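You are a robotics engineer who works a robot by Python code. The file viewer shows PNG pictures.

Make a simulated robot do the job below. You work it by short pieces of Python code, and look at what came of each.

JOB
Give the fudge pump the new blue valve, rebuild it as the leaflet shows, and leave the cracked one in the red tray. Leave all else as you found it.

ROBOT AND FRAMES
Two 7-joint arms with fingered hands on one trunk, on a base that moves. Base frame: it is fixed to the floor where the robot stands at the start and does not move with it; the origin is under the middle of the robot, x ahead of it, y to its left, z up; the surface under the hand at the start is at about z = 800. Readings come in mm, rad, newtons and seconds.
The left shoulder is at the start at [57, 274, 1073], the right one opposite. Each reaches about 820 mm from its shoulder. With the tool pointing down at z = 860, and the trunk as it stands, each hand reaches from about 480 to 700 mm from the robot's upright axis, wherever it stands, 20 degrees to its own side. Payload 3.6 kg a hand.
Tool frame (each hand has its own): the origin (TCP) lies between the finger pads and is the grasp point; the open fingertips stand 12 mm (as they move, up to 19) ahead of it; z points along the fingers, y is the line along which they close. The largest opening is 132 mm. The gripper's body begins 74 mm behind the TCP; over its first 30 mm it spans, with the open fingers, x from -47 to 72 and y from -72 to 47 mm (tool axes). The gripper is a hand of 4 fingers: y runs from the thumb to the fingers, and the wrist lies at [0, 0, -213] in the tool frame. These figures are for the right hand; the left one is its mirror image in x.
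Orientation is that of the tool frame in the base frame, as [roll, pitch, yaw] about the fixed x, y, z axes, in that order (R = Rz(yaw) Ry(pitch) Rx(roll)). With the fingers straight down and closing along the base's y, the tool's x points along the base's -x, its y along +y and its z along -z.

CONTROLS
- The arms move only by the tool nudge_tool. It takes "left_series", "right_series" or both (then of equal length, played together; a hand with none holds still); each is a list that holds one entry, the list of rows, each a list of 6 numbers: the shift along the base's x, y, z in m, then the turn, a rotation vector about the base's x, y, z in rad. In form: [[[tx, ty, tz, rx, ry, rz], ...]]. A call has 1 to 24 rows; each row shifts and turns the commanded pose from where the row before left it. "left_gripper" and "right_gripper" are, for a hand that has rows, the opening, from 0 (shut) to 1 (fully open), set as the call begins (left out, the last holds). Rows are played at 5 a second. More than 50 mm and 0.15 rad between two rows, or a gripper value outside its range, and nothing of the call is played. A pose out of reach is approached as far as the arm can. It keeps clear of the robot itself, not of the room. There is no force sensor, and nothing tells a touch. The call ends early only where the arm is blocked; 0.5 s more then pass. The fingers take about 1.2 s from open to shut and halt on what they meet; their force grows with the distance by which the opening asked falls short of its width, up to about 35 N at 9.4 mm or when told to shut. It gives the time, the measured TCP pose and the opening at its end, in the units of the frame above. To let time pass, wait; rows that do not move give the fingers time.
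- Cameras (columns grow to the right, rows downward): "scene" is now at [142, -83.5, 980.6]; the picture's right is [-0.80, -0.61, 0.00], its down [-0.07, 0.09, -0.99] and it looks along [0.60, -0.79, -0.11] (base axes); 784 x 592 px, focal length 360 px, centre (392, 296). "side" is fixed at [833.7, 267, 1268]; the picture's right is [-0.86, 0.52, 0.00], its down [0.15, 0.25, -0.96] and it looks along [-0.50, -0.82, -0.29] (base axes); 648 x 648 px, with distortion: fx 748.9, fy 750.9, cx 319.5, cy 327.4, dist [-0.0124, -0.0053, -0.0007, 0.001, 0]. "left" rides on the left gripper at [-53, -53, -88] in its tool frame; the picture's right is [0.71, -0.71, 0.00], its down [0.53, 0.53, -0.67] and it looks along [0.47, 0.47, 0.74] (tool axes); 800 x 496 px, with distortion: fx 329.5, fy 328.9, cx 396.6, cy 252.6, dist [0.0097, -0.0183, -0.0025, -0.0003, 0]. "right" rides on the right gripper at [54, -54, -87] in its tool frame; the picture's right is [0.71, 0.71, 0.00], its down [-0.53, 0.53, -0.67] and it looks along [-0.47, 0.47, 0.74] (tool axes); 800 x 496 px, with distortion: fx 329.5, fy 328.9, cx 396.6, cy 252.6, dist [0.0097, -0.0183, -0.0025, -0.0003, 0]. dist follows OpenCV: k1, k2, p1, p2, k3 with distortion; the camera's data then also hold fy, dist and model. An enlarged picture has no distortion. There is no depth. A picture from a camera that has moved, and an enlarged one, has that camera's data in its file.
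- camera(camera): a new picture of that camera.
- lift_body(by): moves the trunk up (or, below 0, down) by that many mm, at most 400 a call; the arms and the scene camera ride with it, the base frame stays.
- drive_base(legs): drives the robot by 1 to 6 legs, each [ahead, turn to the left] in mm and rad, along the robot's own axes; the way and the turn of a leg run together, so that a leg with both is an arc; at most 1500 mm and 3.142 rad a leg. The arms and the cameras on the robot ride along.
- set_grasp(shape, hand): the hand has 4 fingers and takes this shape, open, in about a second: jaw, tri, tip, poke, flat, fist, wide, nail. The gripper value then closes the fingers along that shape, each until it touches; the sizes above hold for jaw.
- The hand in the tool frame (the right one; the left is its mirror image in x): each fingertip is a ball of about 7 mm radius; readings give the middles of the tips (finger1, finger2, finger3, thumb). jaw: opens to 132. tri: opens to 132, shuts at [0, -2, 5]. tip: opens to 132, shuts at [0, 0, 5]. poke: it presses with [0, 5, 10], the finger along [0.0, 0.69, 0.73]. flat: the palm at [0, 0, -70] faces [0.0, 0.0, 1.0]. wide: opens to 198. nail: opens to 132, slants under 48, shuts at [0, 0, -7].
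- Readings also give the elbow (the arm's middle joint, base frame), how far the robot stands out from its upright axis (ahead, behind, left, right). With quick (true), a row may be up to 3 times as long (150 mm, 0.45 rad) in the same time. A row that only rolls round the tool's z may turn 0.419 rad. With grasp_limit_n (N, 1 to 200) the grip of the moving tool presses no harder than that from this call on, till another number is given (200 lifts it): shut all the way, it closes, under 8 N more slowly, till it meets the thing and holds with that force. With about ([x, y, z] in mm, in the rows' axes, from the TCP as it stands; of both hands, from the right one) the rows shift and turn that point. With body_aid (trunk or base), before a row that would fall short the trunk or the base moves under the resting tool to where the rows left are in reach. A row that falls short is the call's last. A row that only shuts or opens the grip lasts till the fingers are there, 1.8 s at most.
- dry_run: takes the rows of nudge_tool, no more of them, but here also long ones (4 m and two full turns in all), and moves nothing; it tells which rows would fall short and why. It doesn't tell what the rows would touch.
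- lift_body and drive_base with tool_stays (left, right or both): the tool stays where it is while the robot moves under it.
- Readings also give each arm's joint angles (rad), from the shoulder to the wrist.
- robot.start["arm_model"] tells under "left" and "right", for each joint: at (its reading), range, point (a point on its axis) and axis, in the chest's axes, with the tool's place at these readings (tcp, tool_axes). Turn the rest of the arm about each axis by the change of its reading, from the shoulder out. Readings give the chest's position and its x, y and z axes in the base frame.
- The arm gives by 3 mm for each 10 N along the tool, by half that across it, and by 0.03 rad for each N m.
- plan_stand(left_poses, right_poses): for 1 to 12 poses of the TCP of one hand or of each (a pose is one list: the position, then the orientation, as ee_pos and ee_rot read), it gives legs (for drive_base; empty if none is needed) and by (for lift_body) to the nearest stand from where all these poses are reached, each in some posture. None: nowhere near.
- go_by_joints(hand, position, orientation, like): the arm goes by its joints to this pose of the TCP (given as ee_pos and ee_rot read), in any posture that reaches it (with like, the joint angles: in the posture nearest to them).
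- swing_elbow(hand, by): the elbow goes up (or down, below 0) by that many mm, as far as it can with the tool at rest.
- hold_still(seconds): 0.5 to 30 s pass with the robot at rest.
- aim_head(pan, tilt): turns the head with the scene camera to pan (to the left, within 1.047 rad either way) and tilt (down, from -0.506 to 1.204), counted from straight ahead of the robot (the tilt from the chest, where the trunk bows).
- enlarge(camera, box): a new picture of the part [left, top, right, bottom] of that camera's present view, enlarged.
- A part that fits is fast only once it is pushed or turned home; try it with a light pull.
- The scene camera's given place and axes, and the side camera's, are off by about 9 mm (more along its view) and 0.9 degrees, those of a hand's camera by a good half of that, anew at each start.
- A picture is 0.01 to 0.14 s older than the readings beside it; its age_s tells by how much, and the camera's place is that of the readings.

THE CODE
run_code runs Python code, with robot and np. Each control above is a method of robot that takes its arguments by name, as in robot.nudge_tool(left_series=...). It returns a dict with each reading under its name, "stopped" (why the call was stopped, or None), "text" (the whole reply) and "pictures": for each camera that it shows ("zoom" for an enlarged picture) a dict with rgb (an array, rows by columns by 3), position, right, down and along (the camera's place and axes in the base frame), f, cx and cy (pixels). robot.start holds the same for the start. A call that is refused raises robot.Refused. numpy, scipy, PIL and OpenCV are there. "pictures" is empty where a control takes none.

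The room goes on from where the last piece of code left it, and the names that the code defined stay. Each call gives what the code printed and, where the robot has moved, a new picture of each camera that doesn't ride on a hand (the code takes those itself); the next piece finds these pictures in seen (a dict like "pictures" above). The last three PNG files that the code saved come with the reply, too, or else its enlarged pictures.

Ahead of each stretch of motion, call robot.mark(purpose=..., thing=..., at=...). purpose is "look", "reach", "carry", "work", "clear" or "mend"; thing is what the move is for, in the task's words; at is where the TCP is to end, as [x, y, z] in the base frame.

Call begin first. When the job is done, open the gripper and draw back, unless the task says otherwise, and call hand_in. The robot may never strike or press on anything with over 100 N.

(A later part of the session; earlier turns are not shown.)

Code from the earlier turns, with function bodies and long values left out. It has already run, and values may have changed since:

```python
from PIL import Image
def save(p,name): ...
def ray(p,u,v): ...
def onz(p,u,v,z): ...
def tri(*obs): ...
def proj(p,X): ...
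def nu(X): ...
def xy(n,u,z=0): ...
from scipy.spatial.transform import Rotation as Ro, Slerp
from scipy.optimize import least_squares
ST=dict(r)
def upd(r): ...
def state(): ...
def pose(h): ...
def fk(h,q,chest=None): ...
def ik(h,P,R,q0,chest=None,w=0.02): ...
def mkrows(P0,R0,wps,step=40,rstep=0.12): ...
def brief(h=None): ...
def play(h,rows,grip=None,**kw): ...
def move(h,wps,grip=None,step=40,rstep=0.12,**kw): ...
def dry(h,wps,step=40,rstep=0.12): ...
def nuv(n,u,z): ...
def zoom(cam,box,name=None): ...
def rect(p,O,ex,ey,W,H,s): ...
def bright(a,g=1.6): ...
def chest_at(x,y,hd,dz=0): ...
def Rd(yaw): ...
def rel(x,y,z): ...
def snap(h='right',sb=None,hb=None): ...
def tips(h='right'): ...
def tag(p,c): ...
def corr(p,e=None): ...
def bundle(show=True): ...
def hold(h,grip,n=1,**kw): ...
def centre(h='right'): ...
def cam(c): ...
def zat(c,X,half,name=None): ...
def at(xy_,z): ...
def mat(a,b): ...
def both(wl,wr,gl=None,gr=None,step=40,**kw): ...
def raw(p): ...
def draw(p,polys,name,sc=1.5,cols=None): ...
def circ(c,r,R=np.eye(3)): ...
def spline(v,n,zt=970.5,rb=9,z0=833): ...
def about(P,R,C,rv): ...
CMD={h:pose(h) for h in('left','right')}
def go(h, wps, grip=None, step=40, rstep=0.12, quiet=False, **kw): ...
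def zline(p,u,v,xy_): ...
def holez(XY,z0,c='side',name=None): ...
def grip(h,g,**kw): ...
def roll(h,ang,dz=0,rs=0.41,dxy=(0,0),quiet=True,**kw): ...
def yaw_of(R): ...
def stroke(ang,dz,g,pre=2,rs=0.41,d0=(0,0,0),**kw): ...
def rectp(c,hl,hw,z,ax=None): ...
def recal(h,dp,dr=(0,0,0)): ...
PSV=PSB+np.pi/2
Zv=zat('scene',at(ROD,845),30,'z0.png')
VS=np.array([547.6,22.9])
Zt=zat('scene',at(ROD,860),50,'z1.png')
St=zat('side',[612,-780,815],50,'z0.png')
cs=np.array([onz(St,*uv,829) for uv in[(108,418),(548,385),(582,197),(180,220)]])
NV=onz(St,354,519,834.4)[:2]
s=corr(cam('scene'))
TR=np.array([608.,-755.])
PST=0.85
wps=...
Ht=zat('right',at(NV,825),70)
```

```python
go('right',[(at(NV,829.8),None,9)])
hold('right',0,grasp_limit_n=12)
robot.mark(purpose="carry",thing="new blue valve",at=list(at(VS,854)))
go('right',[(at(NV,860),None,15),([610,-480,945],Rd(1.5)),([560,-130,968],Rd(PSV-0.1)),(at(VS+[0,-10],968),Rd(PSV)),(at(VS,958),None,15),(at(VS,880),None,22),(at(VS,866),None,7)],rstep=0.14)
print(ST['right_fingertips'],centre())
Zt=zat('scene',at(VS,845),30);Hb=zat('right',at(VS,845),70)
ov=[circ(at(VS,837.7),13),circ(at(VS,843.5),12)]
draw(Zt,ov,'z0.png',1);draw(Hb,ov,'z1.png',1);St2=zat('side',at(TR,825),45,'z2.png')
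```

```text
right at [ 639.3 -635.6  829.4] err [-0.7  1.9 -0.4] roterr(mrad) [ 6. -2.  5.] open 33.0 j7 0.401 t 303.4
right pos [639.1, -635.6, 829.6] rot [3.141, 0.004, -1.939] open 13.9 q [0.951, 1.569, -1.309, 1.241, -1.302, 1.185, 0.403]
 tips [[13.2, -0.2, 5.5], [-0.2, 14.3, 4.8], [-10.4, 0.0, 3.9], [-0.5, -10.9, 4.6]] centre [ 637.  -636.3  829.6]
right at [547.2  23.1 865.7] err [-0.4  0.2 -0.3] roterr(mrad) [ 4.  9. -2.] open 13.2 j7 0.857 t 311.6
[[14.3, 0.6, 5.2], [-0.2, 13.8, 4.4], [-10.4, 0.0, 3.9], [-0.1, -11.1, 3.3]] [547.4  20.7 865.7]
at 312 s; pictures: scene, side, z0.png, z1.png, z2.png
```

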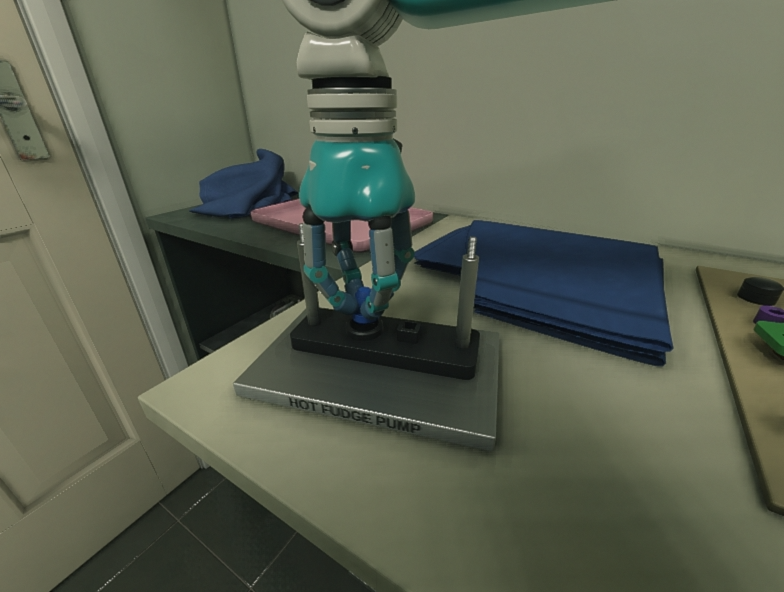

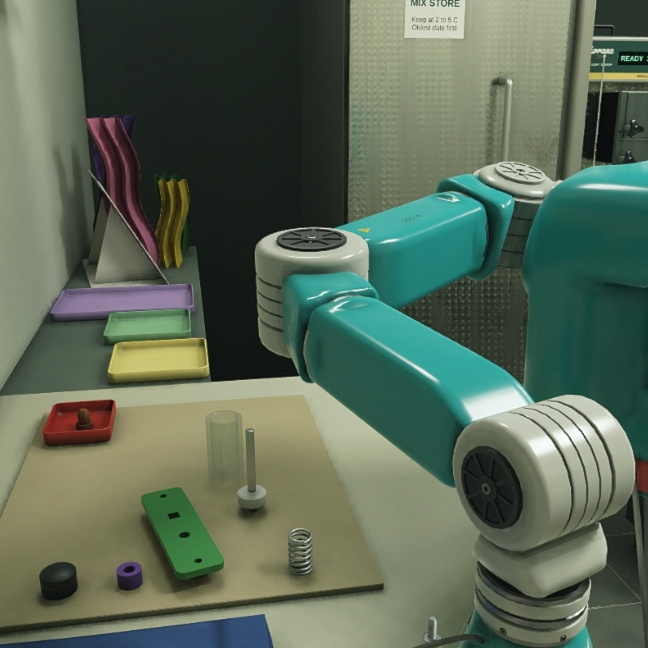

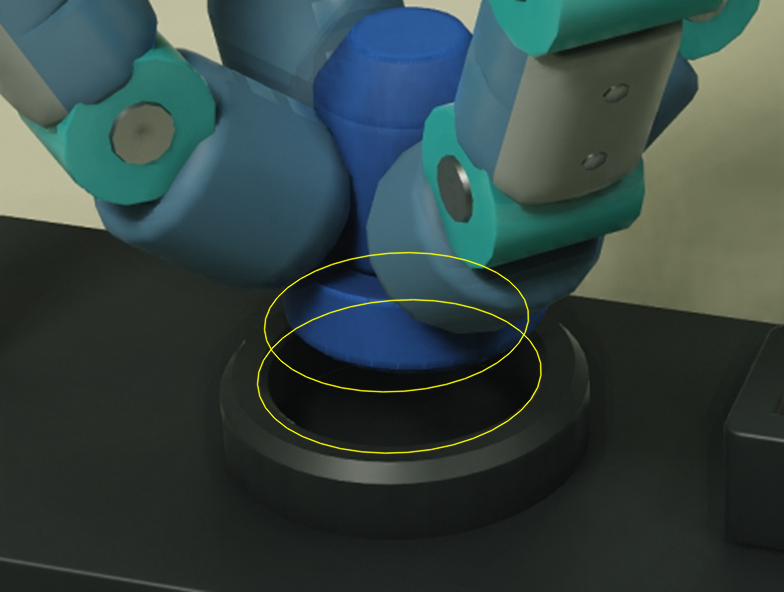

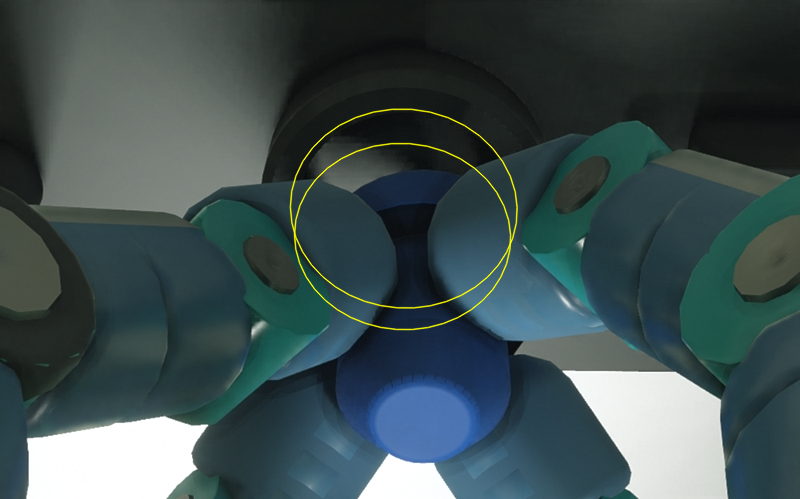

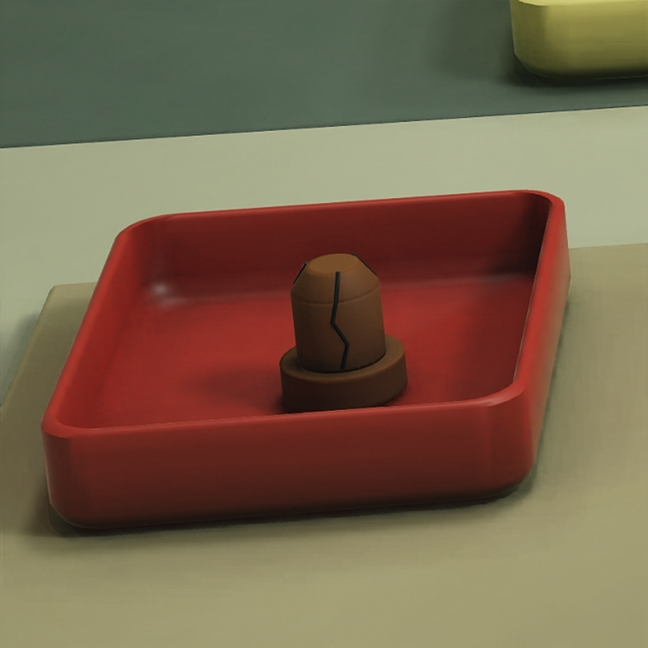

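```python
print('top',tri((Zt,408,36),(Hb,423.5,418)))
print('ring',onz(Zt,404.5,376,837.7),zline(Zt,404.5,376,VS))
def fitc(obsl,r,c0):
    # circle (horizontal, radius r) through edge pixels seen in several pictures
    def f(c):
        e=[]
        for p,uvs in obsl:
            for u,v in uvs:e.append(np.linalg.norm(onz(p,u,v,c[2])[:2]-c[:2])-r)
        return np.array(e)
    s=least_squares(f,np.array(c0,float));return s.x.round(2),s.fun.round(2)
print('flange top',fitc([(Hb,[(356,188),(385,174),(420,170),(450,174)]),(Zt,[(287,262),(330,292),(380,302)])],12,at(VS,850)))
print('flange bot',fitc([(Zt,[(288,312),(330,355),(400,371),(470,364),(530,336),(546,310)])],12,at(VS,844)))
Image.fromarray(bright(np.asarray(Hb['rgb']),2.2)).save('z1.png')
```

```text
top (array([547. ,  20.3, 873.1]), [0.0, 0.0])
ring [547.23  22.3  837.7 ] (837.36, array([ 0.13, -0.45]))
flange top (array([548.86,  20.98, 851.96]), array([-0.26,  0.05,  0.1 ,  0.13,  0.16,  0.08, -0.13]))
flange bot (array([551.98,  21.87, 842.96]), array([ 0.09, -0.14, -0.01,  0.06,  0.14, -0.15]))
at 312 s; pictures: z1.png
```

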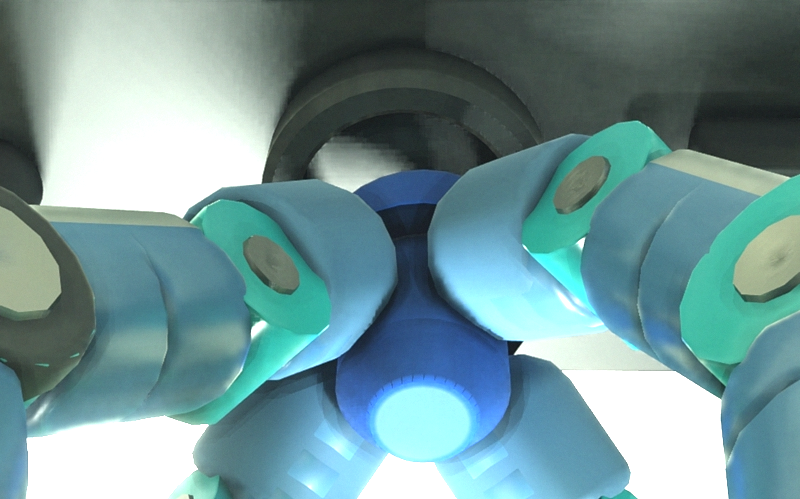

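```python
P0=CMD['right'][0].copy()
go('right',[(P0+[-0.3,1.7,-4],None,4),(P0+[-0.3,1.7,-14.5],None,3)])
print(ST['right_fingertips'],centre())
Zt=zat('scene',at(VS,845),30,'z0.png');Hb=zat('right',at(VS,845),70);Image.fromarray(bright(np.asarray(Hb['rgb']),2)).save('z1.png')
```

```text
right at [547.3  25.9 856.3] err [-0.   1.3  4.8] roterr(mrad) [ 5.  5. -3.] open 14.1 j7 0.852 t 313.3
[[14.3, 0.6, 5.2], [-0.7, 13.3, 3.7], [-10.2, 0.5, 3.9], [-0.1, -10.8, 4.0]] [547.7  23.5 856.3]
at 313 s; pictures: scene, side, z0.png, z1.png
```

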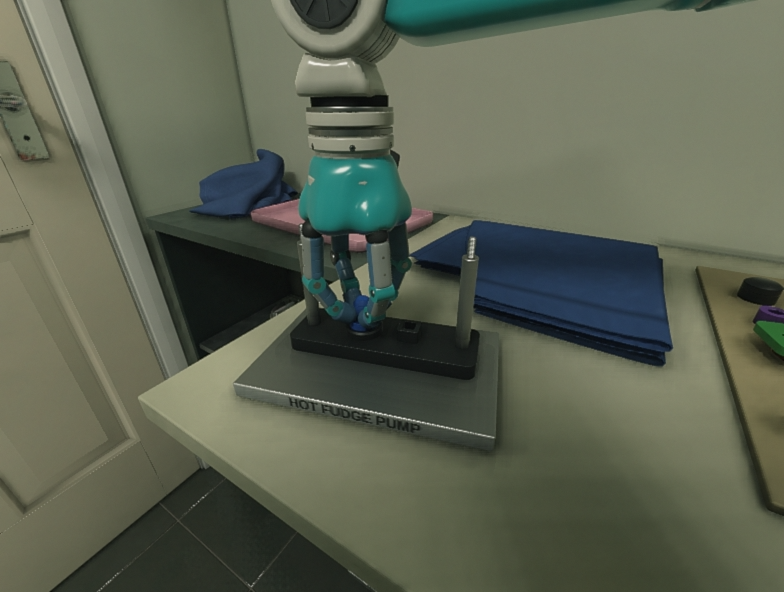

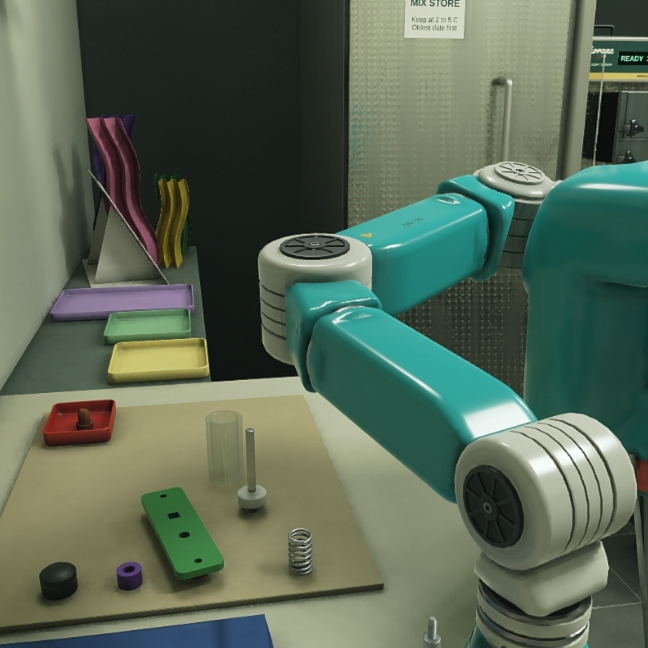

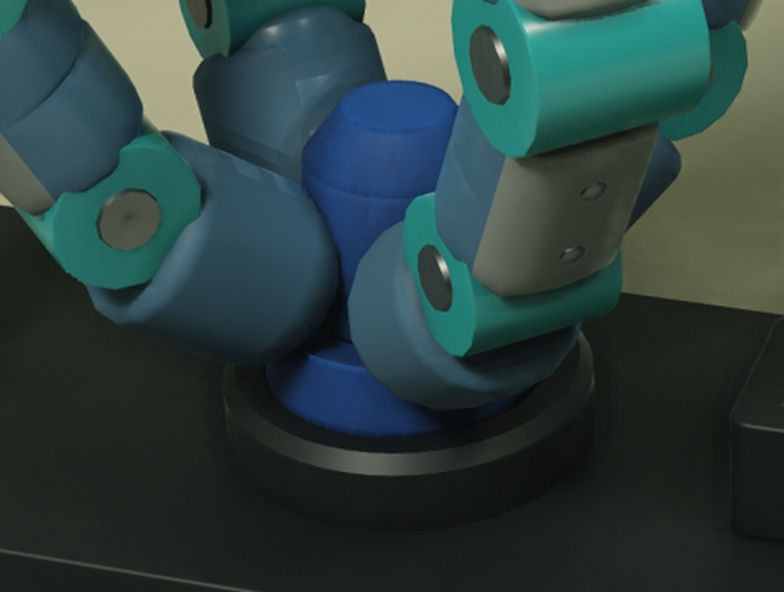

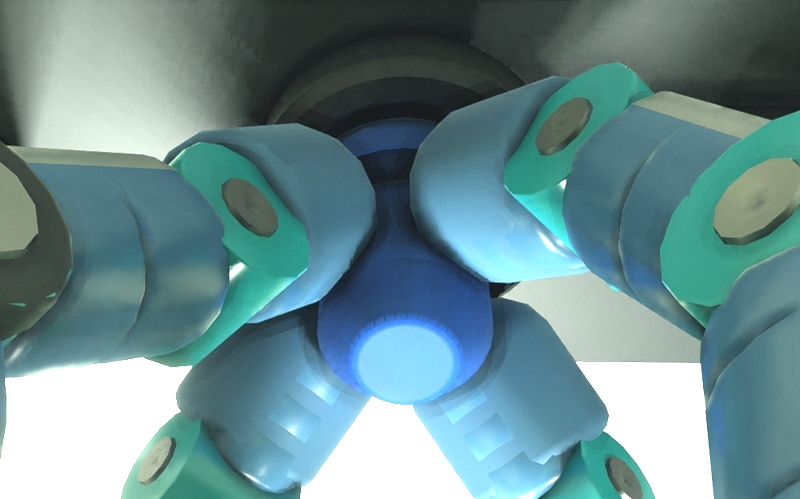

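```python
print('top',tri((Zt,395,106),(Hb,404,363)))
def fitc2(obsl,r,z):
    def f(c): return np.array([np.linalg.norm(onz(p,u,v,z)[:2]-c)-r for p,uvs in obsl for u,v in uvs])
    s=least_squares(f,VS.copy());return s.x.round(2),s.fun.round(2)
print('flange bot',fitc2([(Zt,[(269,380),(300,413),(350,432),(400,436),(480,421)])],11.8,837.9))
print('ring top outer (scene)',fitc2([(Zt,[(233,380),(300,440),(380,453),(450,449),(540,415),(585,360)])],15.8,837.7))
print('ring inner (hand)',fitc2([(Hb,[(325,131),(360,109),(400,103),(440,108)])],12.7,837.7))
print('flange top (hand)',fitc2([(Hb,[(338,140),(370,122),(405,118),(436,123)])],12,843.9))
```

```text
top (array([548.5,  22.4, 864.1]), [0.2, 0.2])
flange bot (array([547.33,  22.94]), array([ 0.34, -0.14, -0.13, -0.07,  0.3 ]))
ring top outer (scene) (array([548.91,  22.75]), array([ 0.3 ,  0.19, -0.16, -0.07, -0.03,  0.43]))
ring inner (hand) (array([547.93,  22.39]), array([-0.11,  0.15, -0.01, -0.06]))
flange top (hand) (array([550.23,  21.86]), array([-0.16,  0.2 ,  0.08, -0.14]))
at 313 s; pictures: none, as the robot has not moved
```

```python
P0=CMD['right'][0].copy()
go('right',[(P0+[0,0,4],None,4),(P0+[-2.2,-0.7,4],None,1.5),(P0+[-2.2,-0.7,0],None,2)])
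print(ST['right_fingertips'],centre())
Zt=zat('scene',at(VS,845),30,'z0.png');Hb=zat('right',at(VS,845),70);Image.fromarray(bright(np.asarray(Hb['rgb']),2)).save('z1.png')
```

```text
right at [545.8  25.1 856.6] err [0.7 1.2 5.1] roterr(mrad) [ 7. -0. -4.] open 13.5 j7 0.862 t 314.8
[[13.9, 0.2, 2.9], [-0.7, 13.3, 3.7], [-11.0, 0.5, 3.8], [-0.1, -10.8, 4.0]] [545.8  23.2 856.6]
at 315 s; pictures: scene, side, z0.png, z1.png
```

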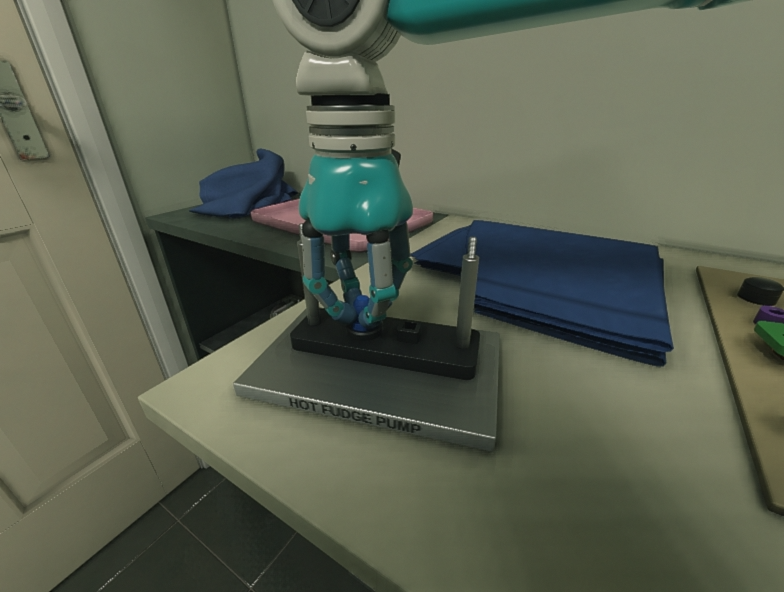

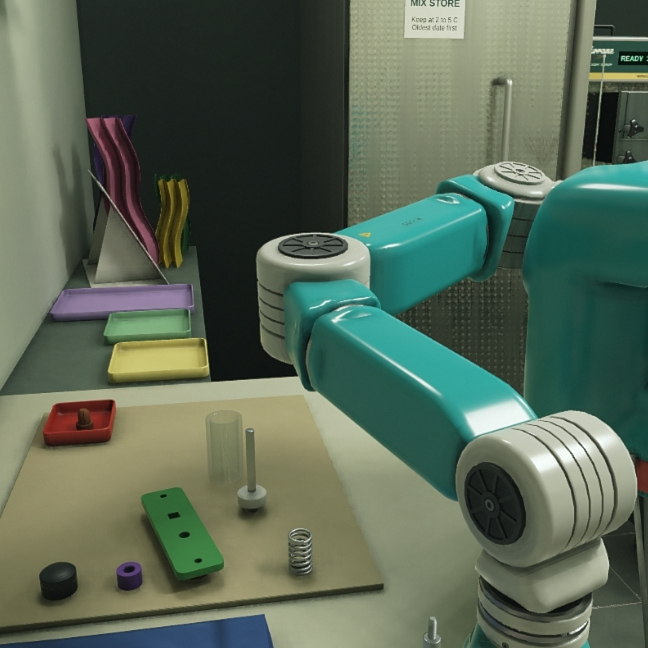

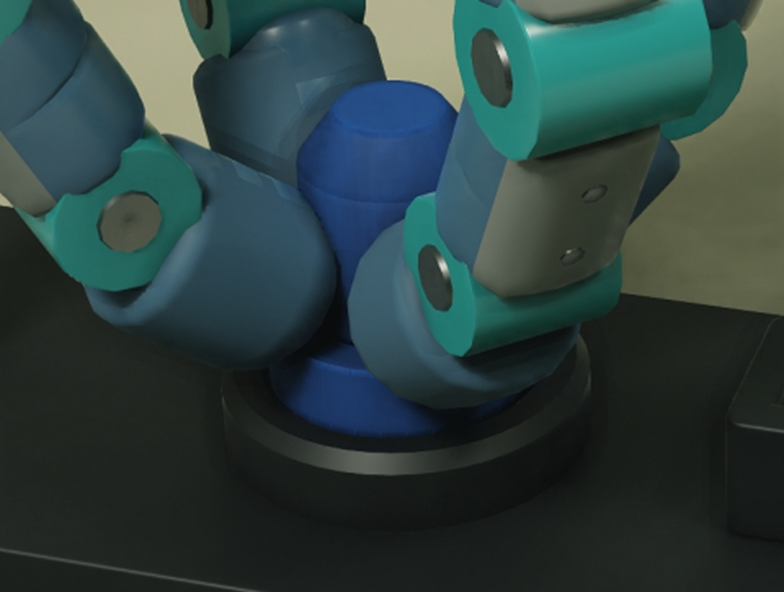

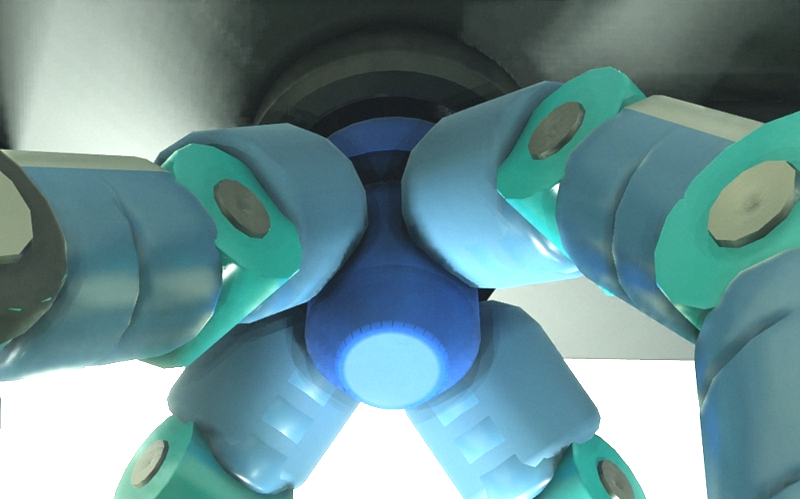

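```python
robot.mark(purpose="mend",thing="new blue valve",at=list(at(VS,854)))
P0=CMD['right'][0].copy()
go('right',[(P0+[0,0,9.5],None,5)])
print(ST['right_fingertips'],centre())
Zt=zat('scene',at(VS,848),30);Hb=zat('right',at(VS,845),70)
Image.fromarray(bright(np.asarray(Zt['rgb']),1.7)).save('z0.png');Image.fromarray(bright(np.asarray(Hb['rgb']),2)).save('z1.png')
```

```text
right at [543.2  24.7 862.2] err [-1.9  0.8  1.2] roterr(mrad) [ 3.  7. -3.] open 13.4 j7 0.867 t 315.7
[[13.9, 0.2, 2.9], [0.8, 13.7, 3.9], [-11.0, 0.5, 3.8], [-0.1, -10.8, 4.0]] [543.   22.7 862.2]
at 316 s; pictures: scene, side, z0.png, z1.png
```

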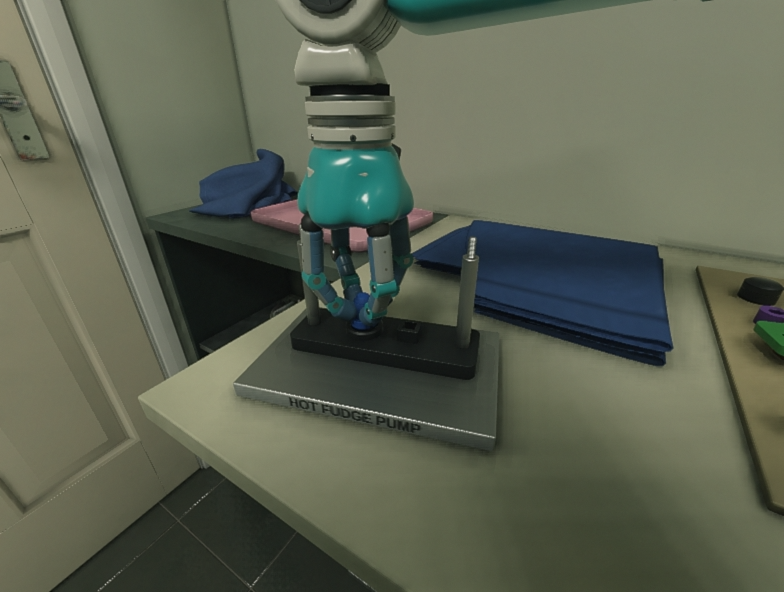

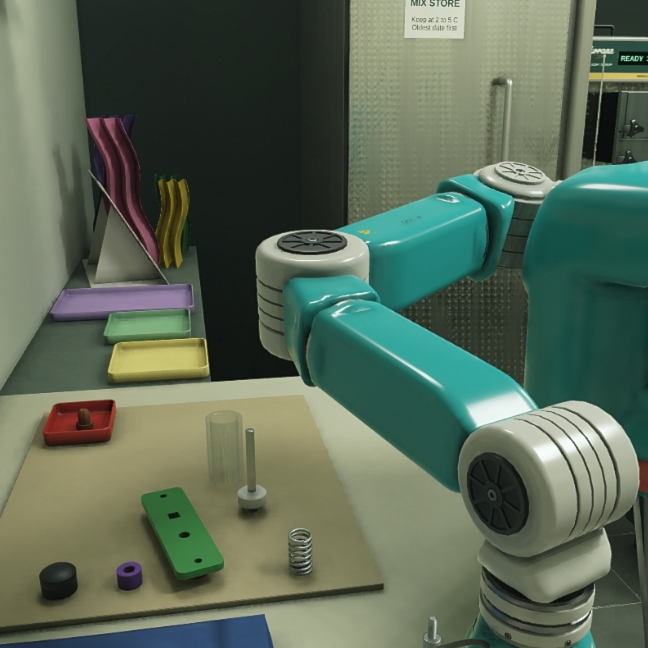

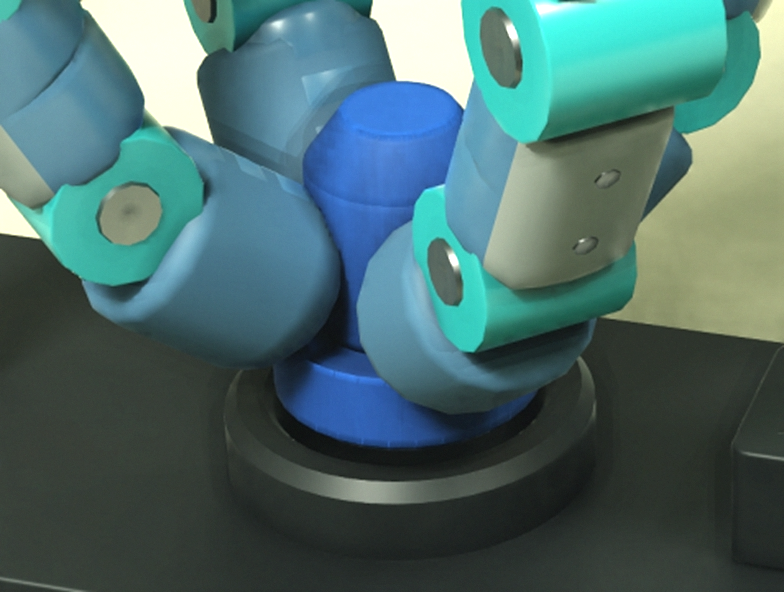

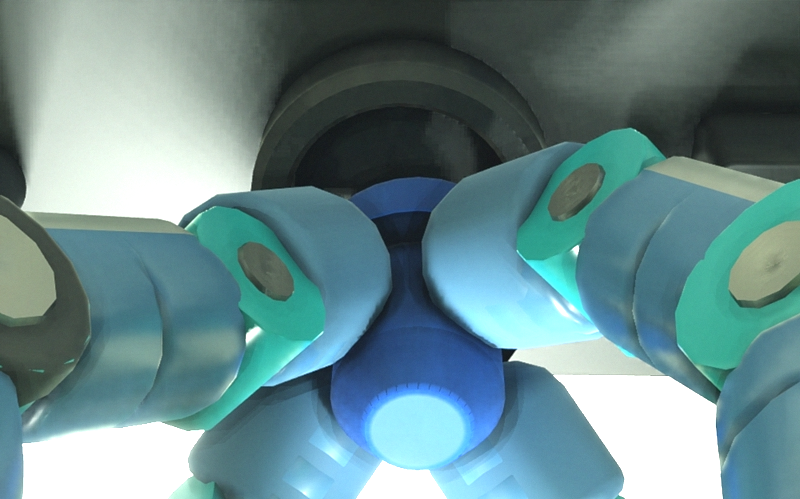

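```python
def cres(p,uvs,c,ax,r):
    out=[]
    for u,v in uvs:
        o,d=ray(p,u,v);Y=o+d*((c-o)@ax)/(d@ax);rad=Y-c;n=rad/np.linalg.norm(rad)
        t=np.cross(ax,n);m=np.cross(t,d);m/=np.linalg.norm(m)
        out.append((np.linalg.norm(rad)-r)*abs(m@n))
    return out
def shifted(p,s):
    q=dict(p);q['position']=p['position']+s;return q
def pres(p,u,v,Y):
    d=np.linalg.norm(Y-p['position']);return list((proj(p,Y)-[u,v])*d/p['f'])
def axis(a,b): v=np.array([a,b,1.]);return v/np.linalg.norm(v)
EZ=np.array([0,0,1.])
def f(x):
    c=x[:3];ax=axis(*x[3:5]);A=shifted(Zt,x[5:8]);B=shifted(Hb,x[8:11]);rr=x[11]
    e=cres(A,[(279,420),(320,449),(400,463),(480,452),(530,423),(544,397)],at(VS,837.7),EZ,rr)
    e+=cres(B,[(296,183),(310,150),(350,118),(400,107),(450,117),(490,147)],at(VS,837.7),EZ,rr)
    e+=pres(A,402.5,110.5,c+27.4*ax)+pres(B,417,428,c+27.4*ax)
    e+=cres(A,[(276,392),(300,421),(350,443),(400,448),(450,444),(500,428),(534,398)],c+0.3*ax,ax,x[12])
    e+=cres(B,[(352,197),(380,182),(412,177),(450,182)],c+6.2*ax,ax,x[12])+cres(A,[(305,361),(340,374),(385,378)],c+6.2*ax,ax,x[12])
    return np.r_[np.array(e)/0.15,x[5:11]/1.0,(rr-12.6)/.3,(x[12]-11.8)/.3]
s=least_squares(f,np.r_[VS,840,0,0,np.zeros(6),12.7,11.8]);print(s.x[:3],np.degrees(s.x[3:5]),s.x[5:],np.abs(s.fun).max())
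```

```text
[545.16  22.05 841.56] [-0.97 -1.61] [-0.57  0.46 -0.01 -1.33  0.45 -2.51 12.28 12.37] 5.828666898794378
at 316 s; pictures: none, as the robot has not moved
```

```python
print((s.fun*0.15).round(2))
def g(x):
    c=at(x[:2],831.5);e=pres(Zv,392,166,c+x[2]*EZ)
    e+=cres(Zv,[(272,368),(290,398),(330,419),(400,428),(470,414),(515,385),(532,350)],c+x[3]*EZ,EZ,x[4])
    e+=cres(Zv,[(262,365),(290,413),(400,441),(500,411),(542,355)],at(x[6:8],837.7),EZ,x[5])
    return np.array(e)
t=least_squares(g,np.r_[VS,27.4,6.2,12,12.7,VS]);print(t.x,t.fun.round(2))
def Rax(ax): return Ro.from_rotvec(np.cross(EZ,ax)).as_matrix()
x=s.x;c=x[:3];ax=axis(*x[3:5])
ov=[circ(at(VS,837.7),x[11]),circ(c,x[12],Rax(ax)),circ(c+6.2*ax,x[12],Rax(ax)),circ(c+27.4*ax,5,Rax(ax))]
A=shifted(Zt,x[5:8]);B=shifted(Hb,x[8:11]);A['rgb']=bright(np.asarray(A['rgb']),1.7);B['rgb']=bright(np.asarray(B['rgb']),2)
draw(A,ov,'z0.png');draw(B,ov,'z1.png')
Zv2=dict(Zv);Zv2['rgb']=bright(np.asarray(Zv['rgb']),1.7);draw(Zv2,[circ(at(t.x[:2],831.5+t.x[3]),t.x[4]),circ(at(t.x[6:8],837.7),t.x[5])],'z2.png')
```

```text
[ 0.21 -0.12 -0.21  0.02  0.14  0.03 -0.26  0.03  0.12  0.11  0.02 -0.23
  0.14 -0.52  0.1  -0.42  0.12  0.28  0.35  0.25  0.26  0.25 -0.1  -0.21
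  0.18  0.25  0.17 -0.36 -0.53 -0.87 -0.09  0.07 -0.   -0.2   0.07 -0.38
 -0.16  0.29]
[284.16 -54.72 183.76 183.76   0.    12.9  548.63  23.  ] [ 0.   -0.    0.    0.    0.    0.    0.   -0.    0.    0.   -0.05  0.17
 -0.14  0.04]
at 316 s; pictures: z0.png, z1.png, z2.png
```

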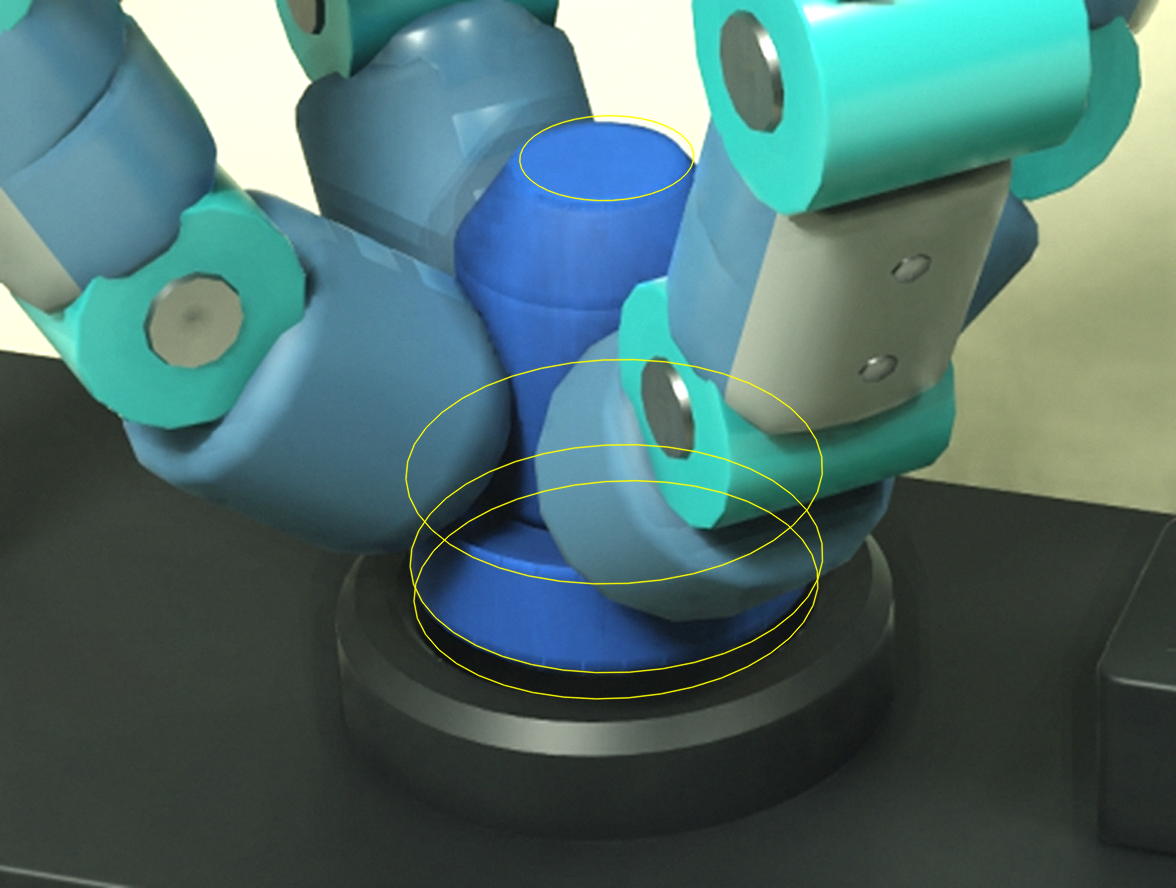

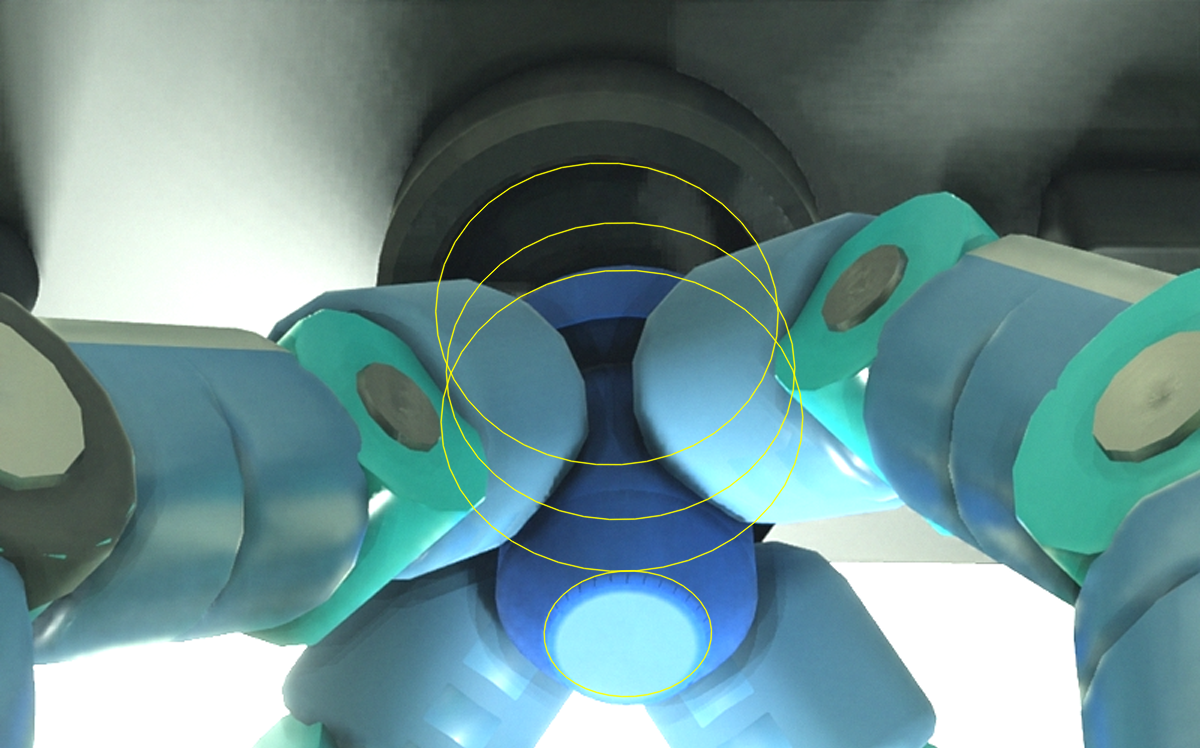

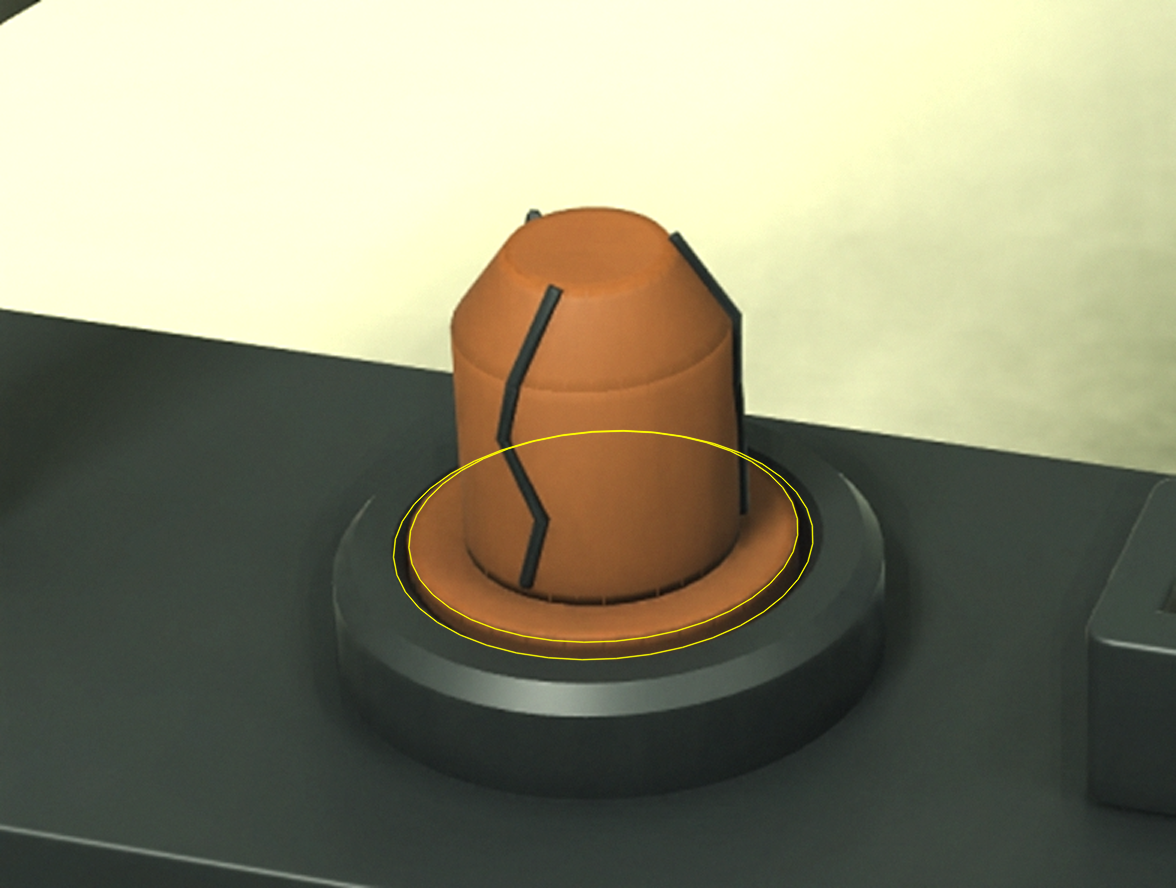

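```python
def f(x):
    c=x[:3];ax=axis(*x[3:5]);A=shifted(Zt,x[5:8]);B=shifted(Hb,x[8:11]);rr=x[11];hf,ht=x[13:15]
    e=cres(A,[(268,405),(279,425),(320,451),(400,465),(480,452),(530,423),(545,397)],at(VS,837.5),EZ,rr)
    e+=cres(B,[(290,183),(305,150),(350,115),(400,104),(450,114),(492,145)],at(VS,837.5),EZ,rr)
    e+=pres(A,402.5,110.5,c+ht*ax)+pres(B,417,428,c+ht*ax)
    e+=cres(A,[(276,392),(300,421),(350,443),(400,448),(450,444),(500,428),(534,398)],c+0.4*ax,ax,x[12])
    e+=cres(B,[(352,197),(380,182),(412,177),(450,182)],c+hf*ax,ax,x[12])+cres(A,[(305,361),(340,374),(385,378)],c+hf*ax,ax,x[12])
    return np.r_[np.array(e)/0.15,x[5:11]/0.8,(rr-12.9)/.2,(x[12]-11.95)/.15,(hf-6.9)/.4,(ht-27.4)/.6]
s=least_squares(f,np.r_[VS,840,0,0,np.zeros(6),12.9,12,7,27.4]);print(s.x[:3],np.degrees(s.x[3:5]),s.x[5:],np.abs(s.fun).max())
J=s.jac;print(np.sqrt(np.diag(np.linalg.inv(J.T@J)))[:5])
```

```text
[546.66  22.36 840.49] [-5.37 -2.51] [-0.49  0.26 -0.49 -0.69  0.22 -1.51 12.71 12.36  7.73 28.19] 2.900278613996293
[0.32 0.19 0.23 0.02 0.01]
at 316 s; pictures: none, as the robot has not moved
```

```python
P0=CMD['right'][0].copy()
robot.mark(purpose="carry",thing="new blue valve",at=list(at(VS,854)))
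go('right',[(P0+[0.2,0.2,-6],None,2)])
print(ST['right_fingertips'],centre())
Zt=zat('scene',at(VS,848),30);Hb=zat('right',at(VS,845),70)
Image.fromarray(bright(np.asarray(Zt['rgb']),1.7)).save('z0.png');Image.fromarray(bright(np.asarray(Hb['rgb']),2)).save('z1.png')
```

```text
right at [543.8  24.  858. ] err [-1.5 -0.1  3. ] roterr(mrad) [ 3.  7. -3.] open 13.5 j7 0.864 t 317.0
[[13.9, 0.2, 2.9], [0.8, 13.7, 3.9], [-11.1, 0.0, 5.0], [-0.1, -10.8, 4.0]] [543.6  22.  858. ]
at 317 s; pictures: scene, side, z0.png, z1.png
```

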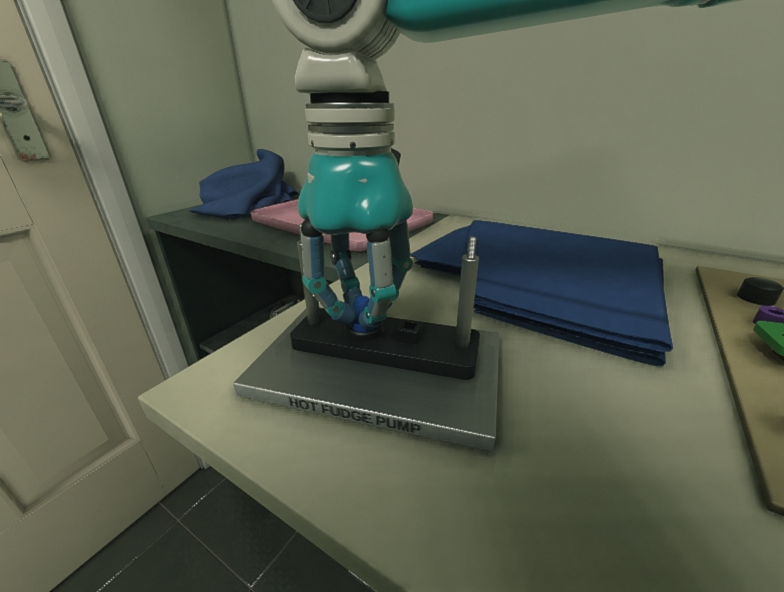

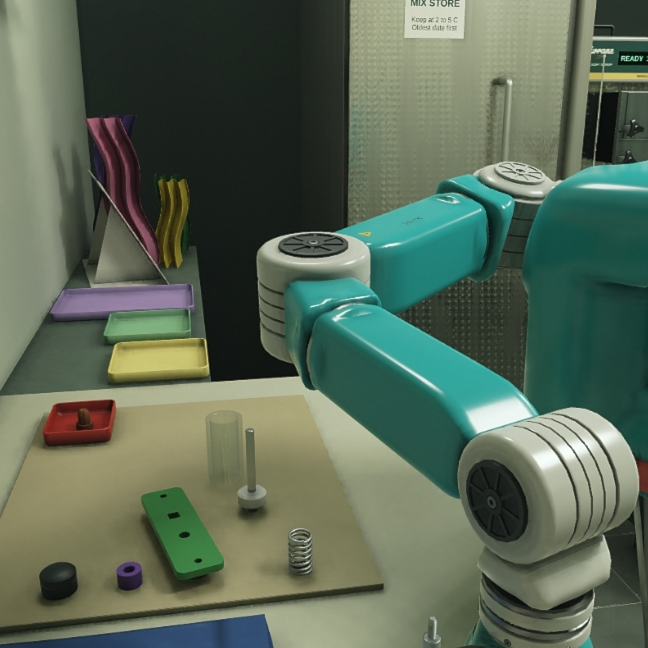

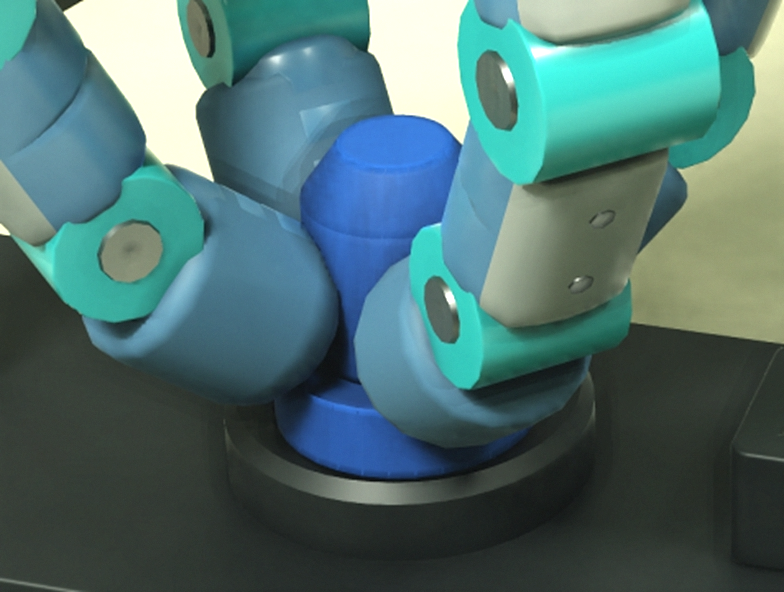

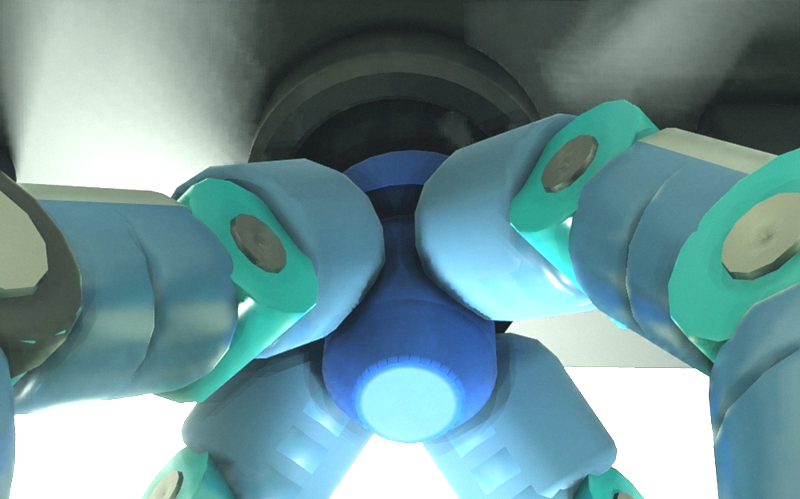

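```python
P0=CMD['right'][0].copy()
go('right',[(P0+[0,0,4],None,4),(P0+[2.4,0.9,4],None,3)])
print(ST['right_fingertips'],centre())
Zt=zat('scene',at(VS,848),30);Hb=zat('right',at(VS,845),70)
Image.fromarray(bright(np.asarray(Zt['rgb']),1.7)).save('z0.png');Image.fromarray(bright(np.asarray(Hb['rgb']),2)).save('z1.png')
```

```text
right at [545.9  24.9 860. ] err [-1.8 -0.1  1. ] roterr(mrad) [ 3.  7. -3.] open 13.4 j7 0.855 t 317.9
[[13.9, 0.2, 2.9], [0.8, 13.7, 3.9], [-11.1, 0.0, 5.0], [-0.1, -10.8, 4.0]] [545.7  22.9 860. ]
at 318 s; pictures: scene, side, z0.png, z1.png
```

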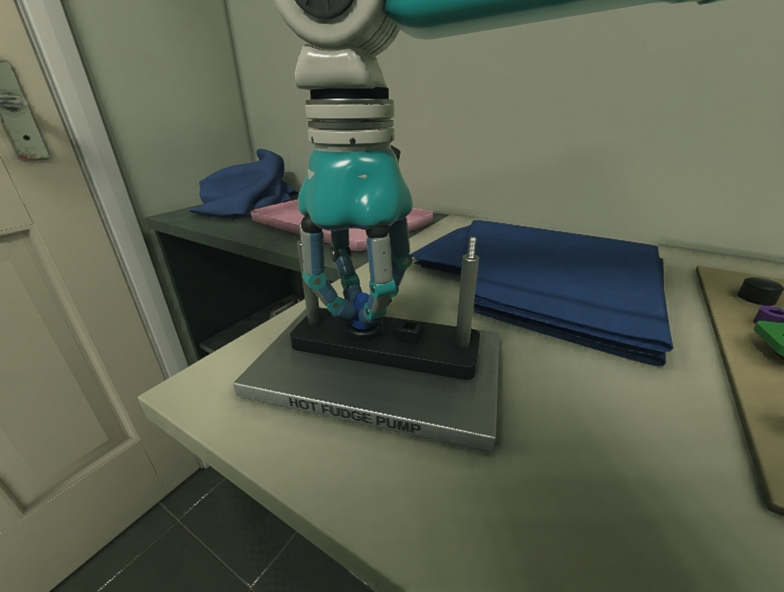

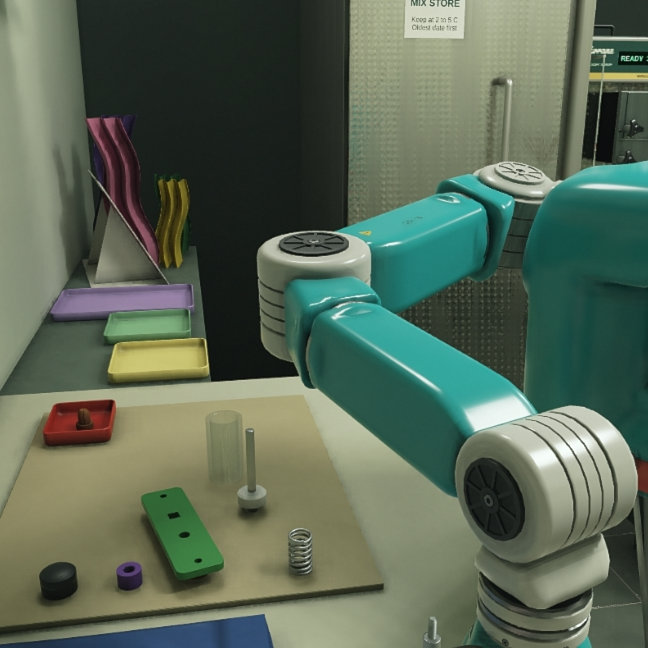

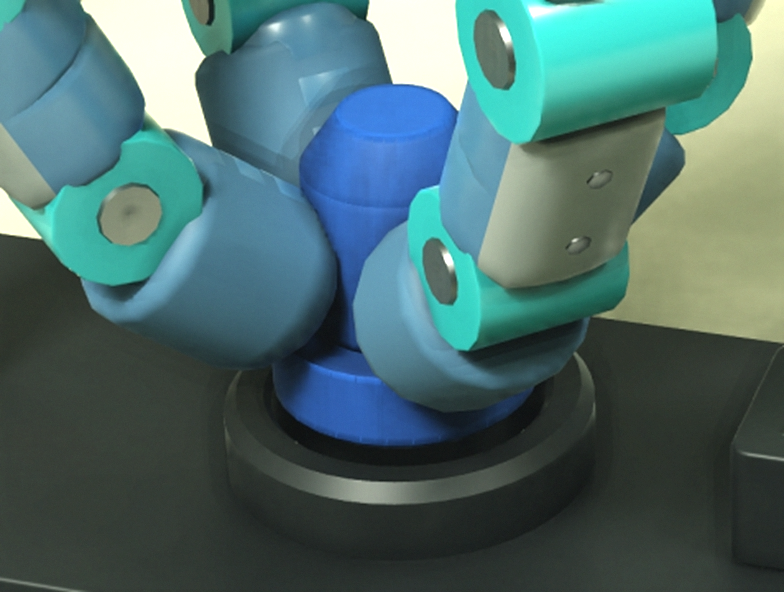

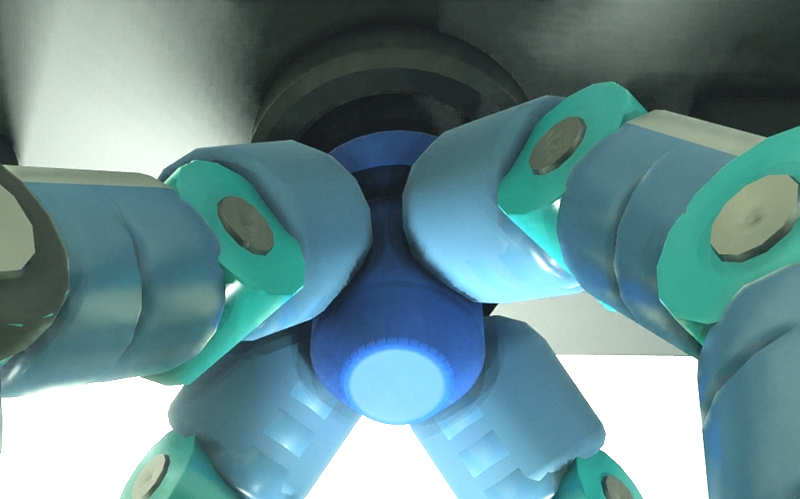

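```python
P0=CMD['right'][0].copy()
go('right',[(P0+[-0.1,-0.1,-7],None,2)])
print(ST['right_fingertips'],centre())
Zt=zat('scene',at(VS,848),30);Hb=zat('right',at(VS,845),70)
Image.fromarray(bright(np.asarray(Zt['rgb']),1.7)).save('z0.png');Image.fromarray(bright(np.asarray(Hb['rgb']),2)).save('z1.png')
```

```text
right at [548.3  26.9 855.7] err [0.7 2.  3.7] roterr(mrad) [ 1.  5. -4.] open 13.4 j7 0.85 t 319.2
[[13.9, 0.2, 2.9], [0.0, 13.1, 3.9], [-11.1, 0.0, 5.0], [-0.1, -10.8, 4.0]] [548.3  25.1 855.7]
at 319 s; pictures: scene, side, z0.png, z1.png
```

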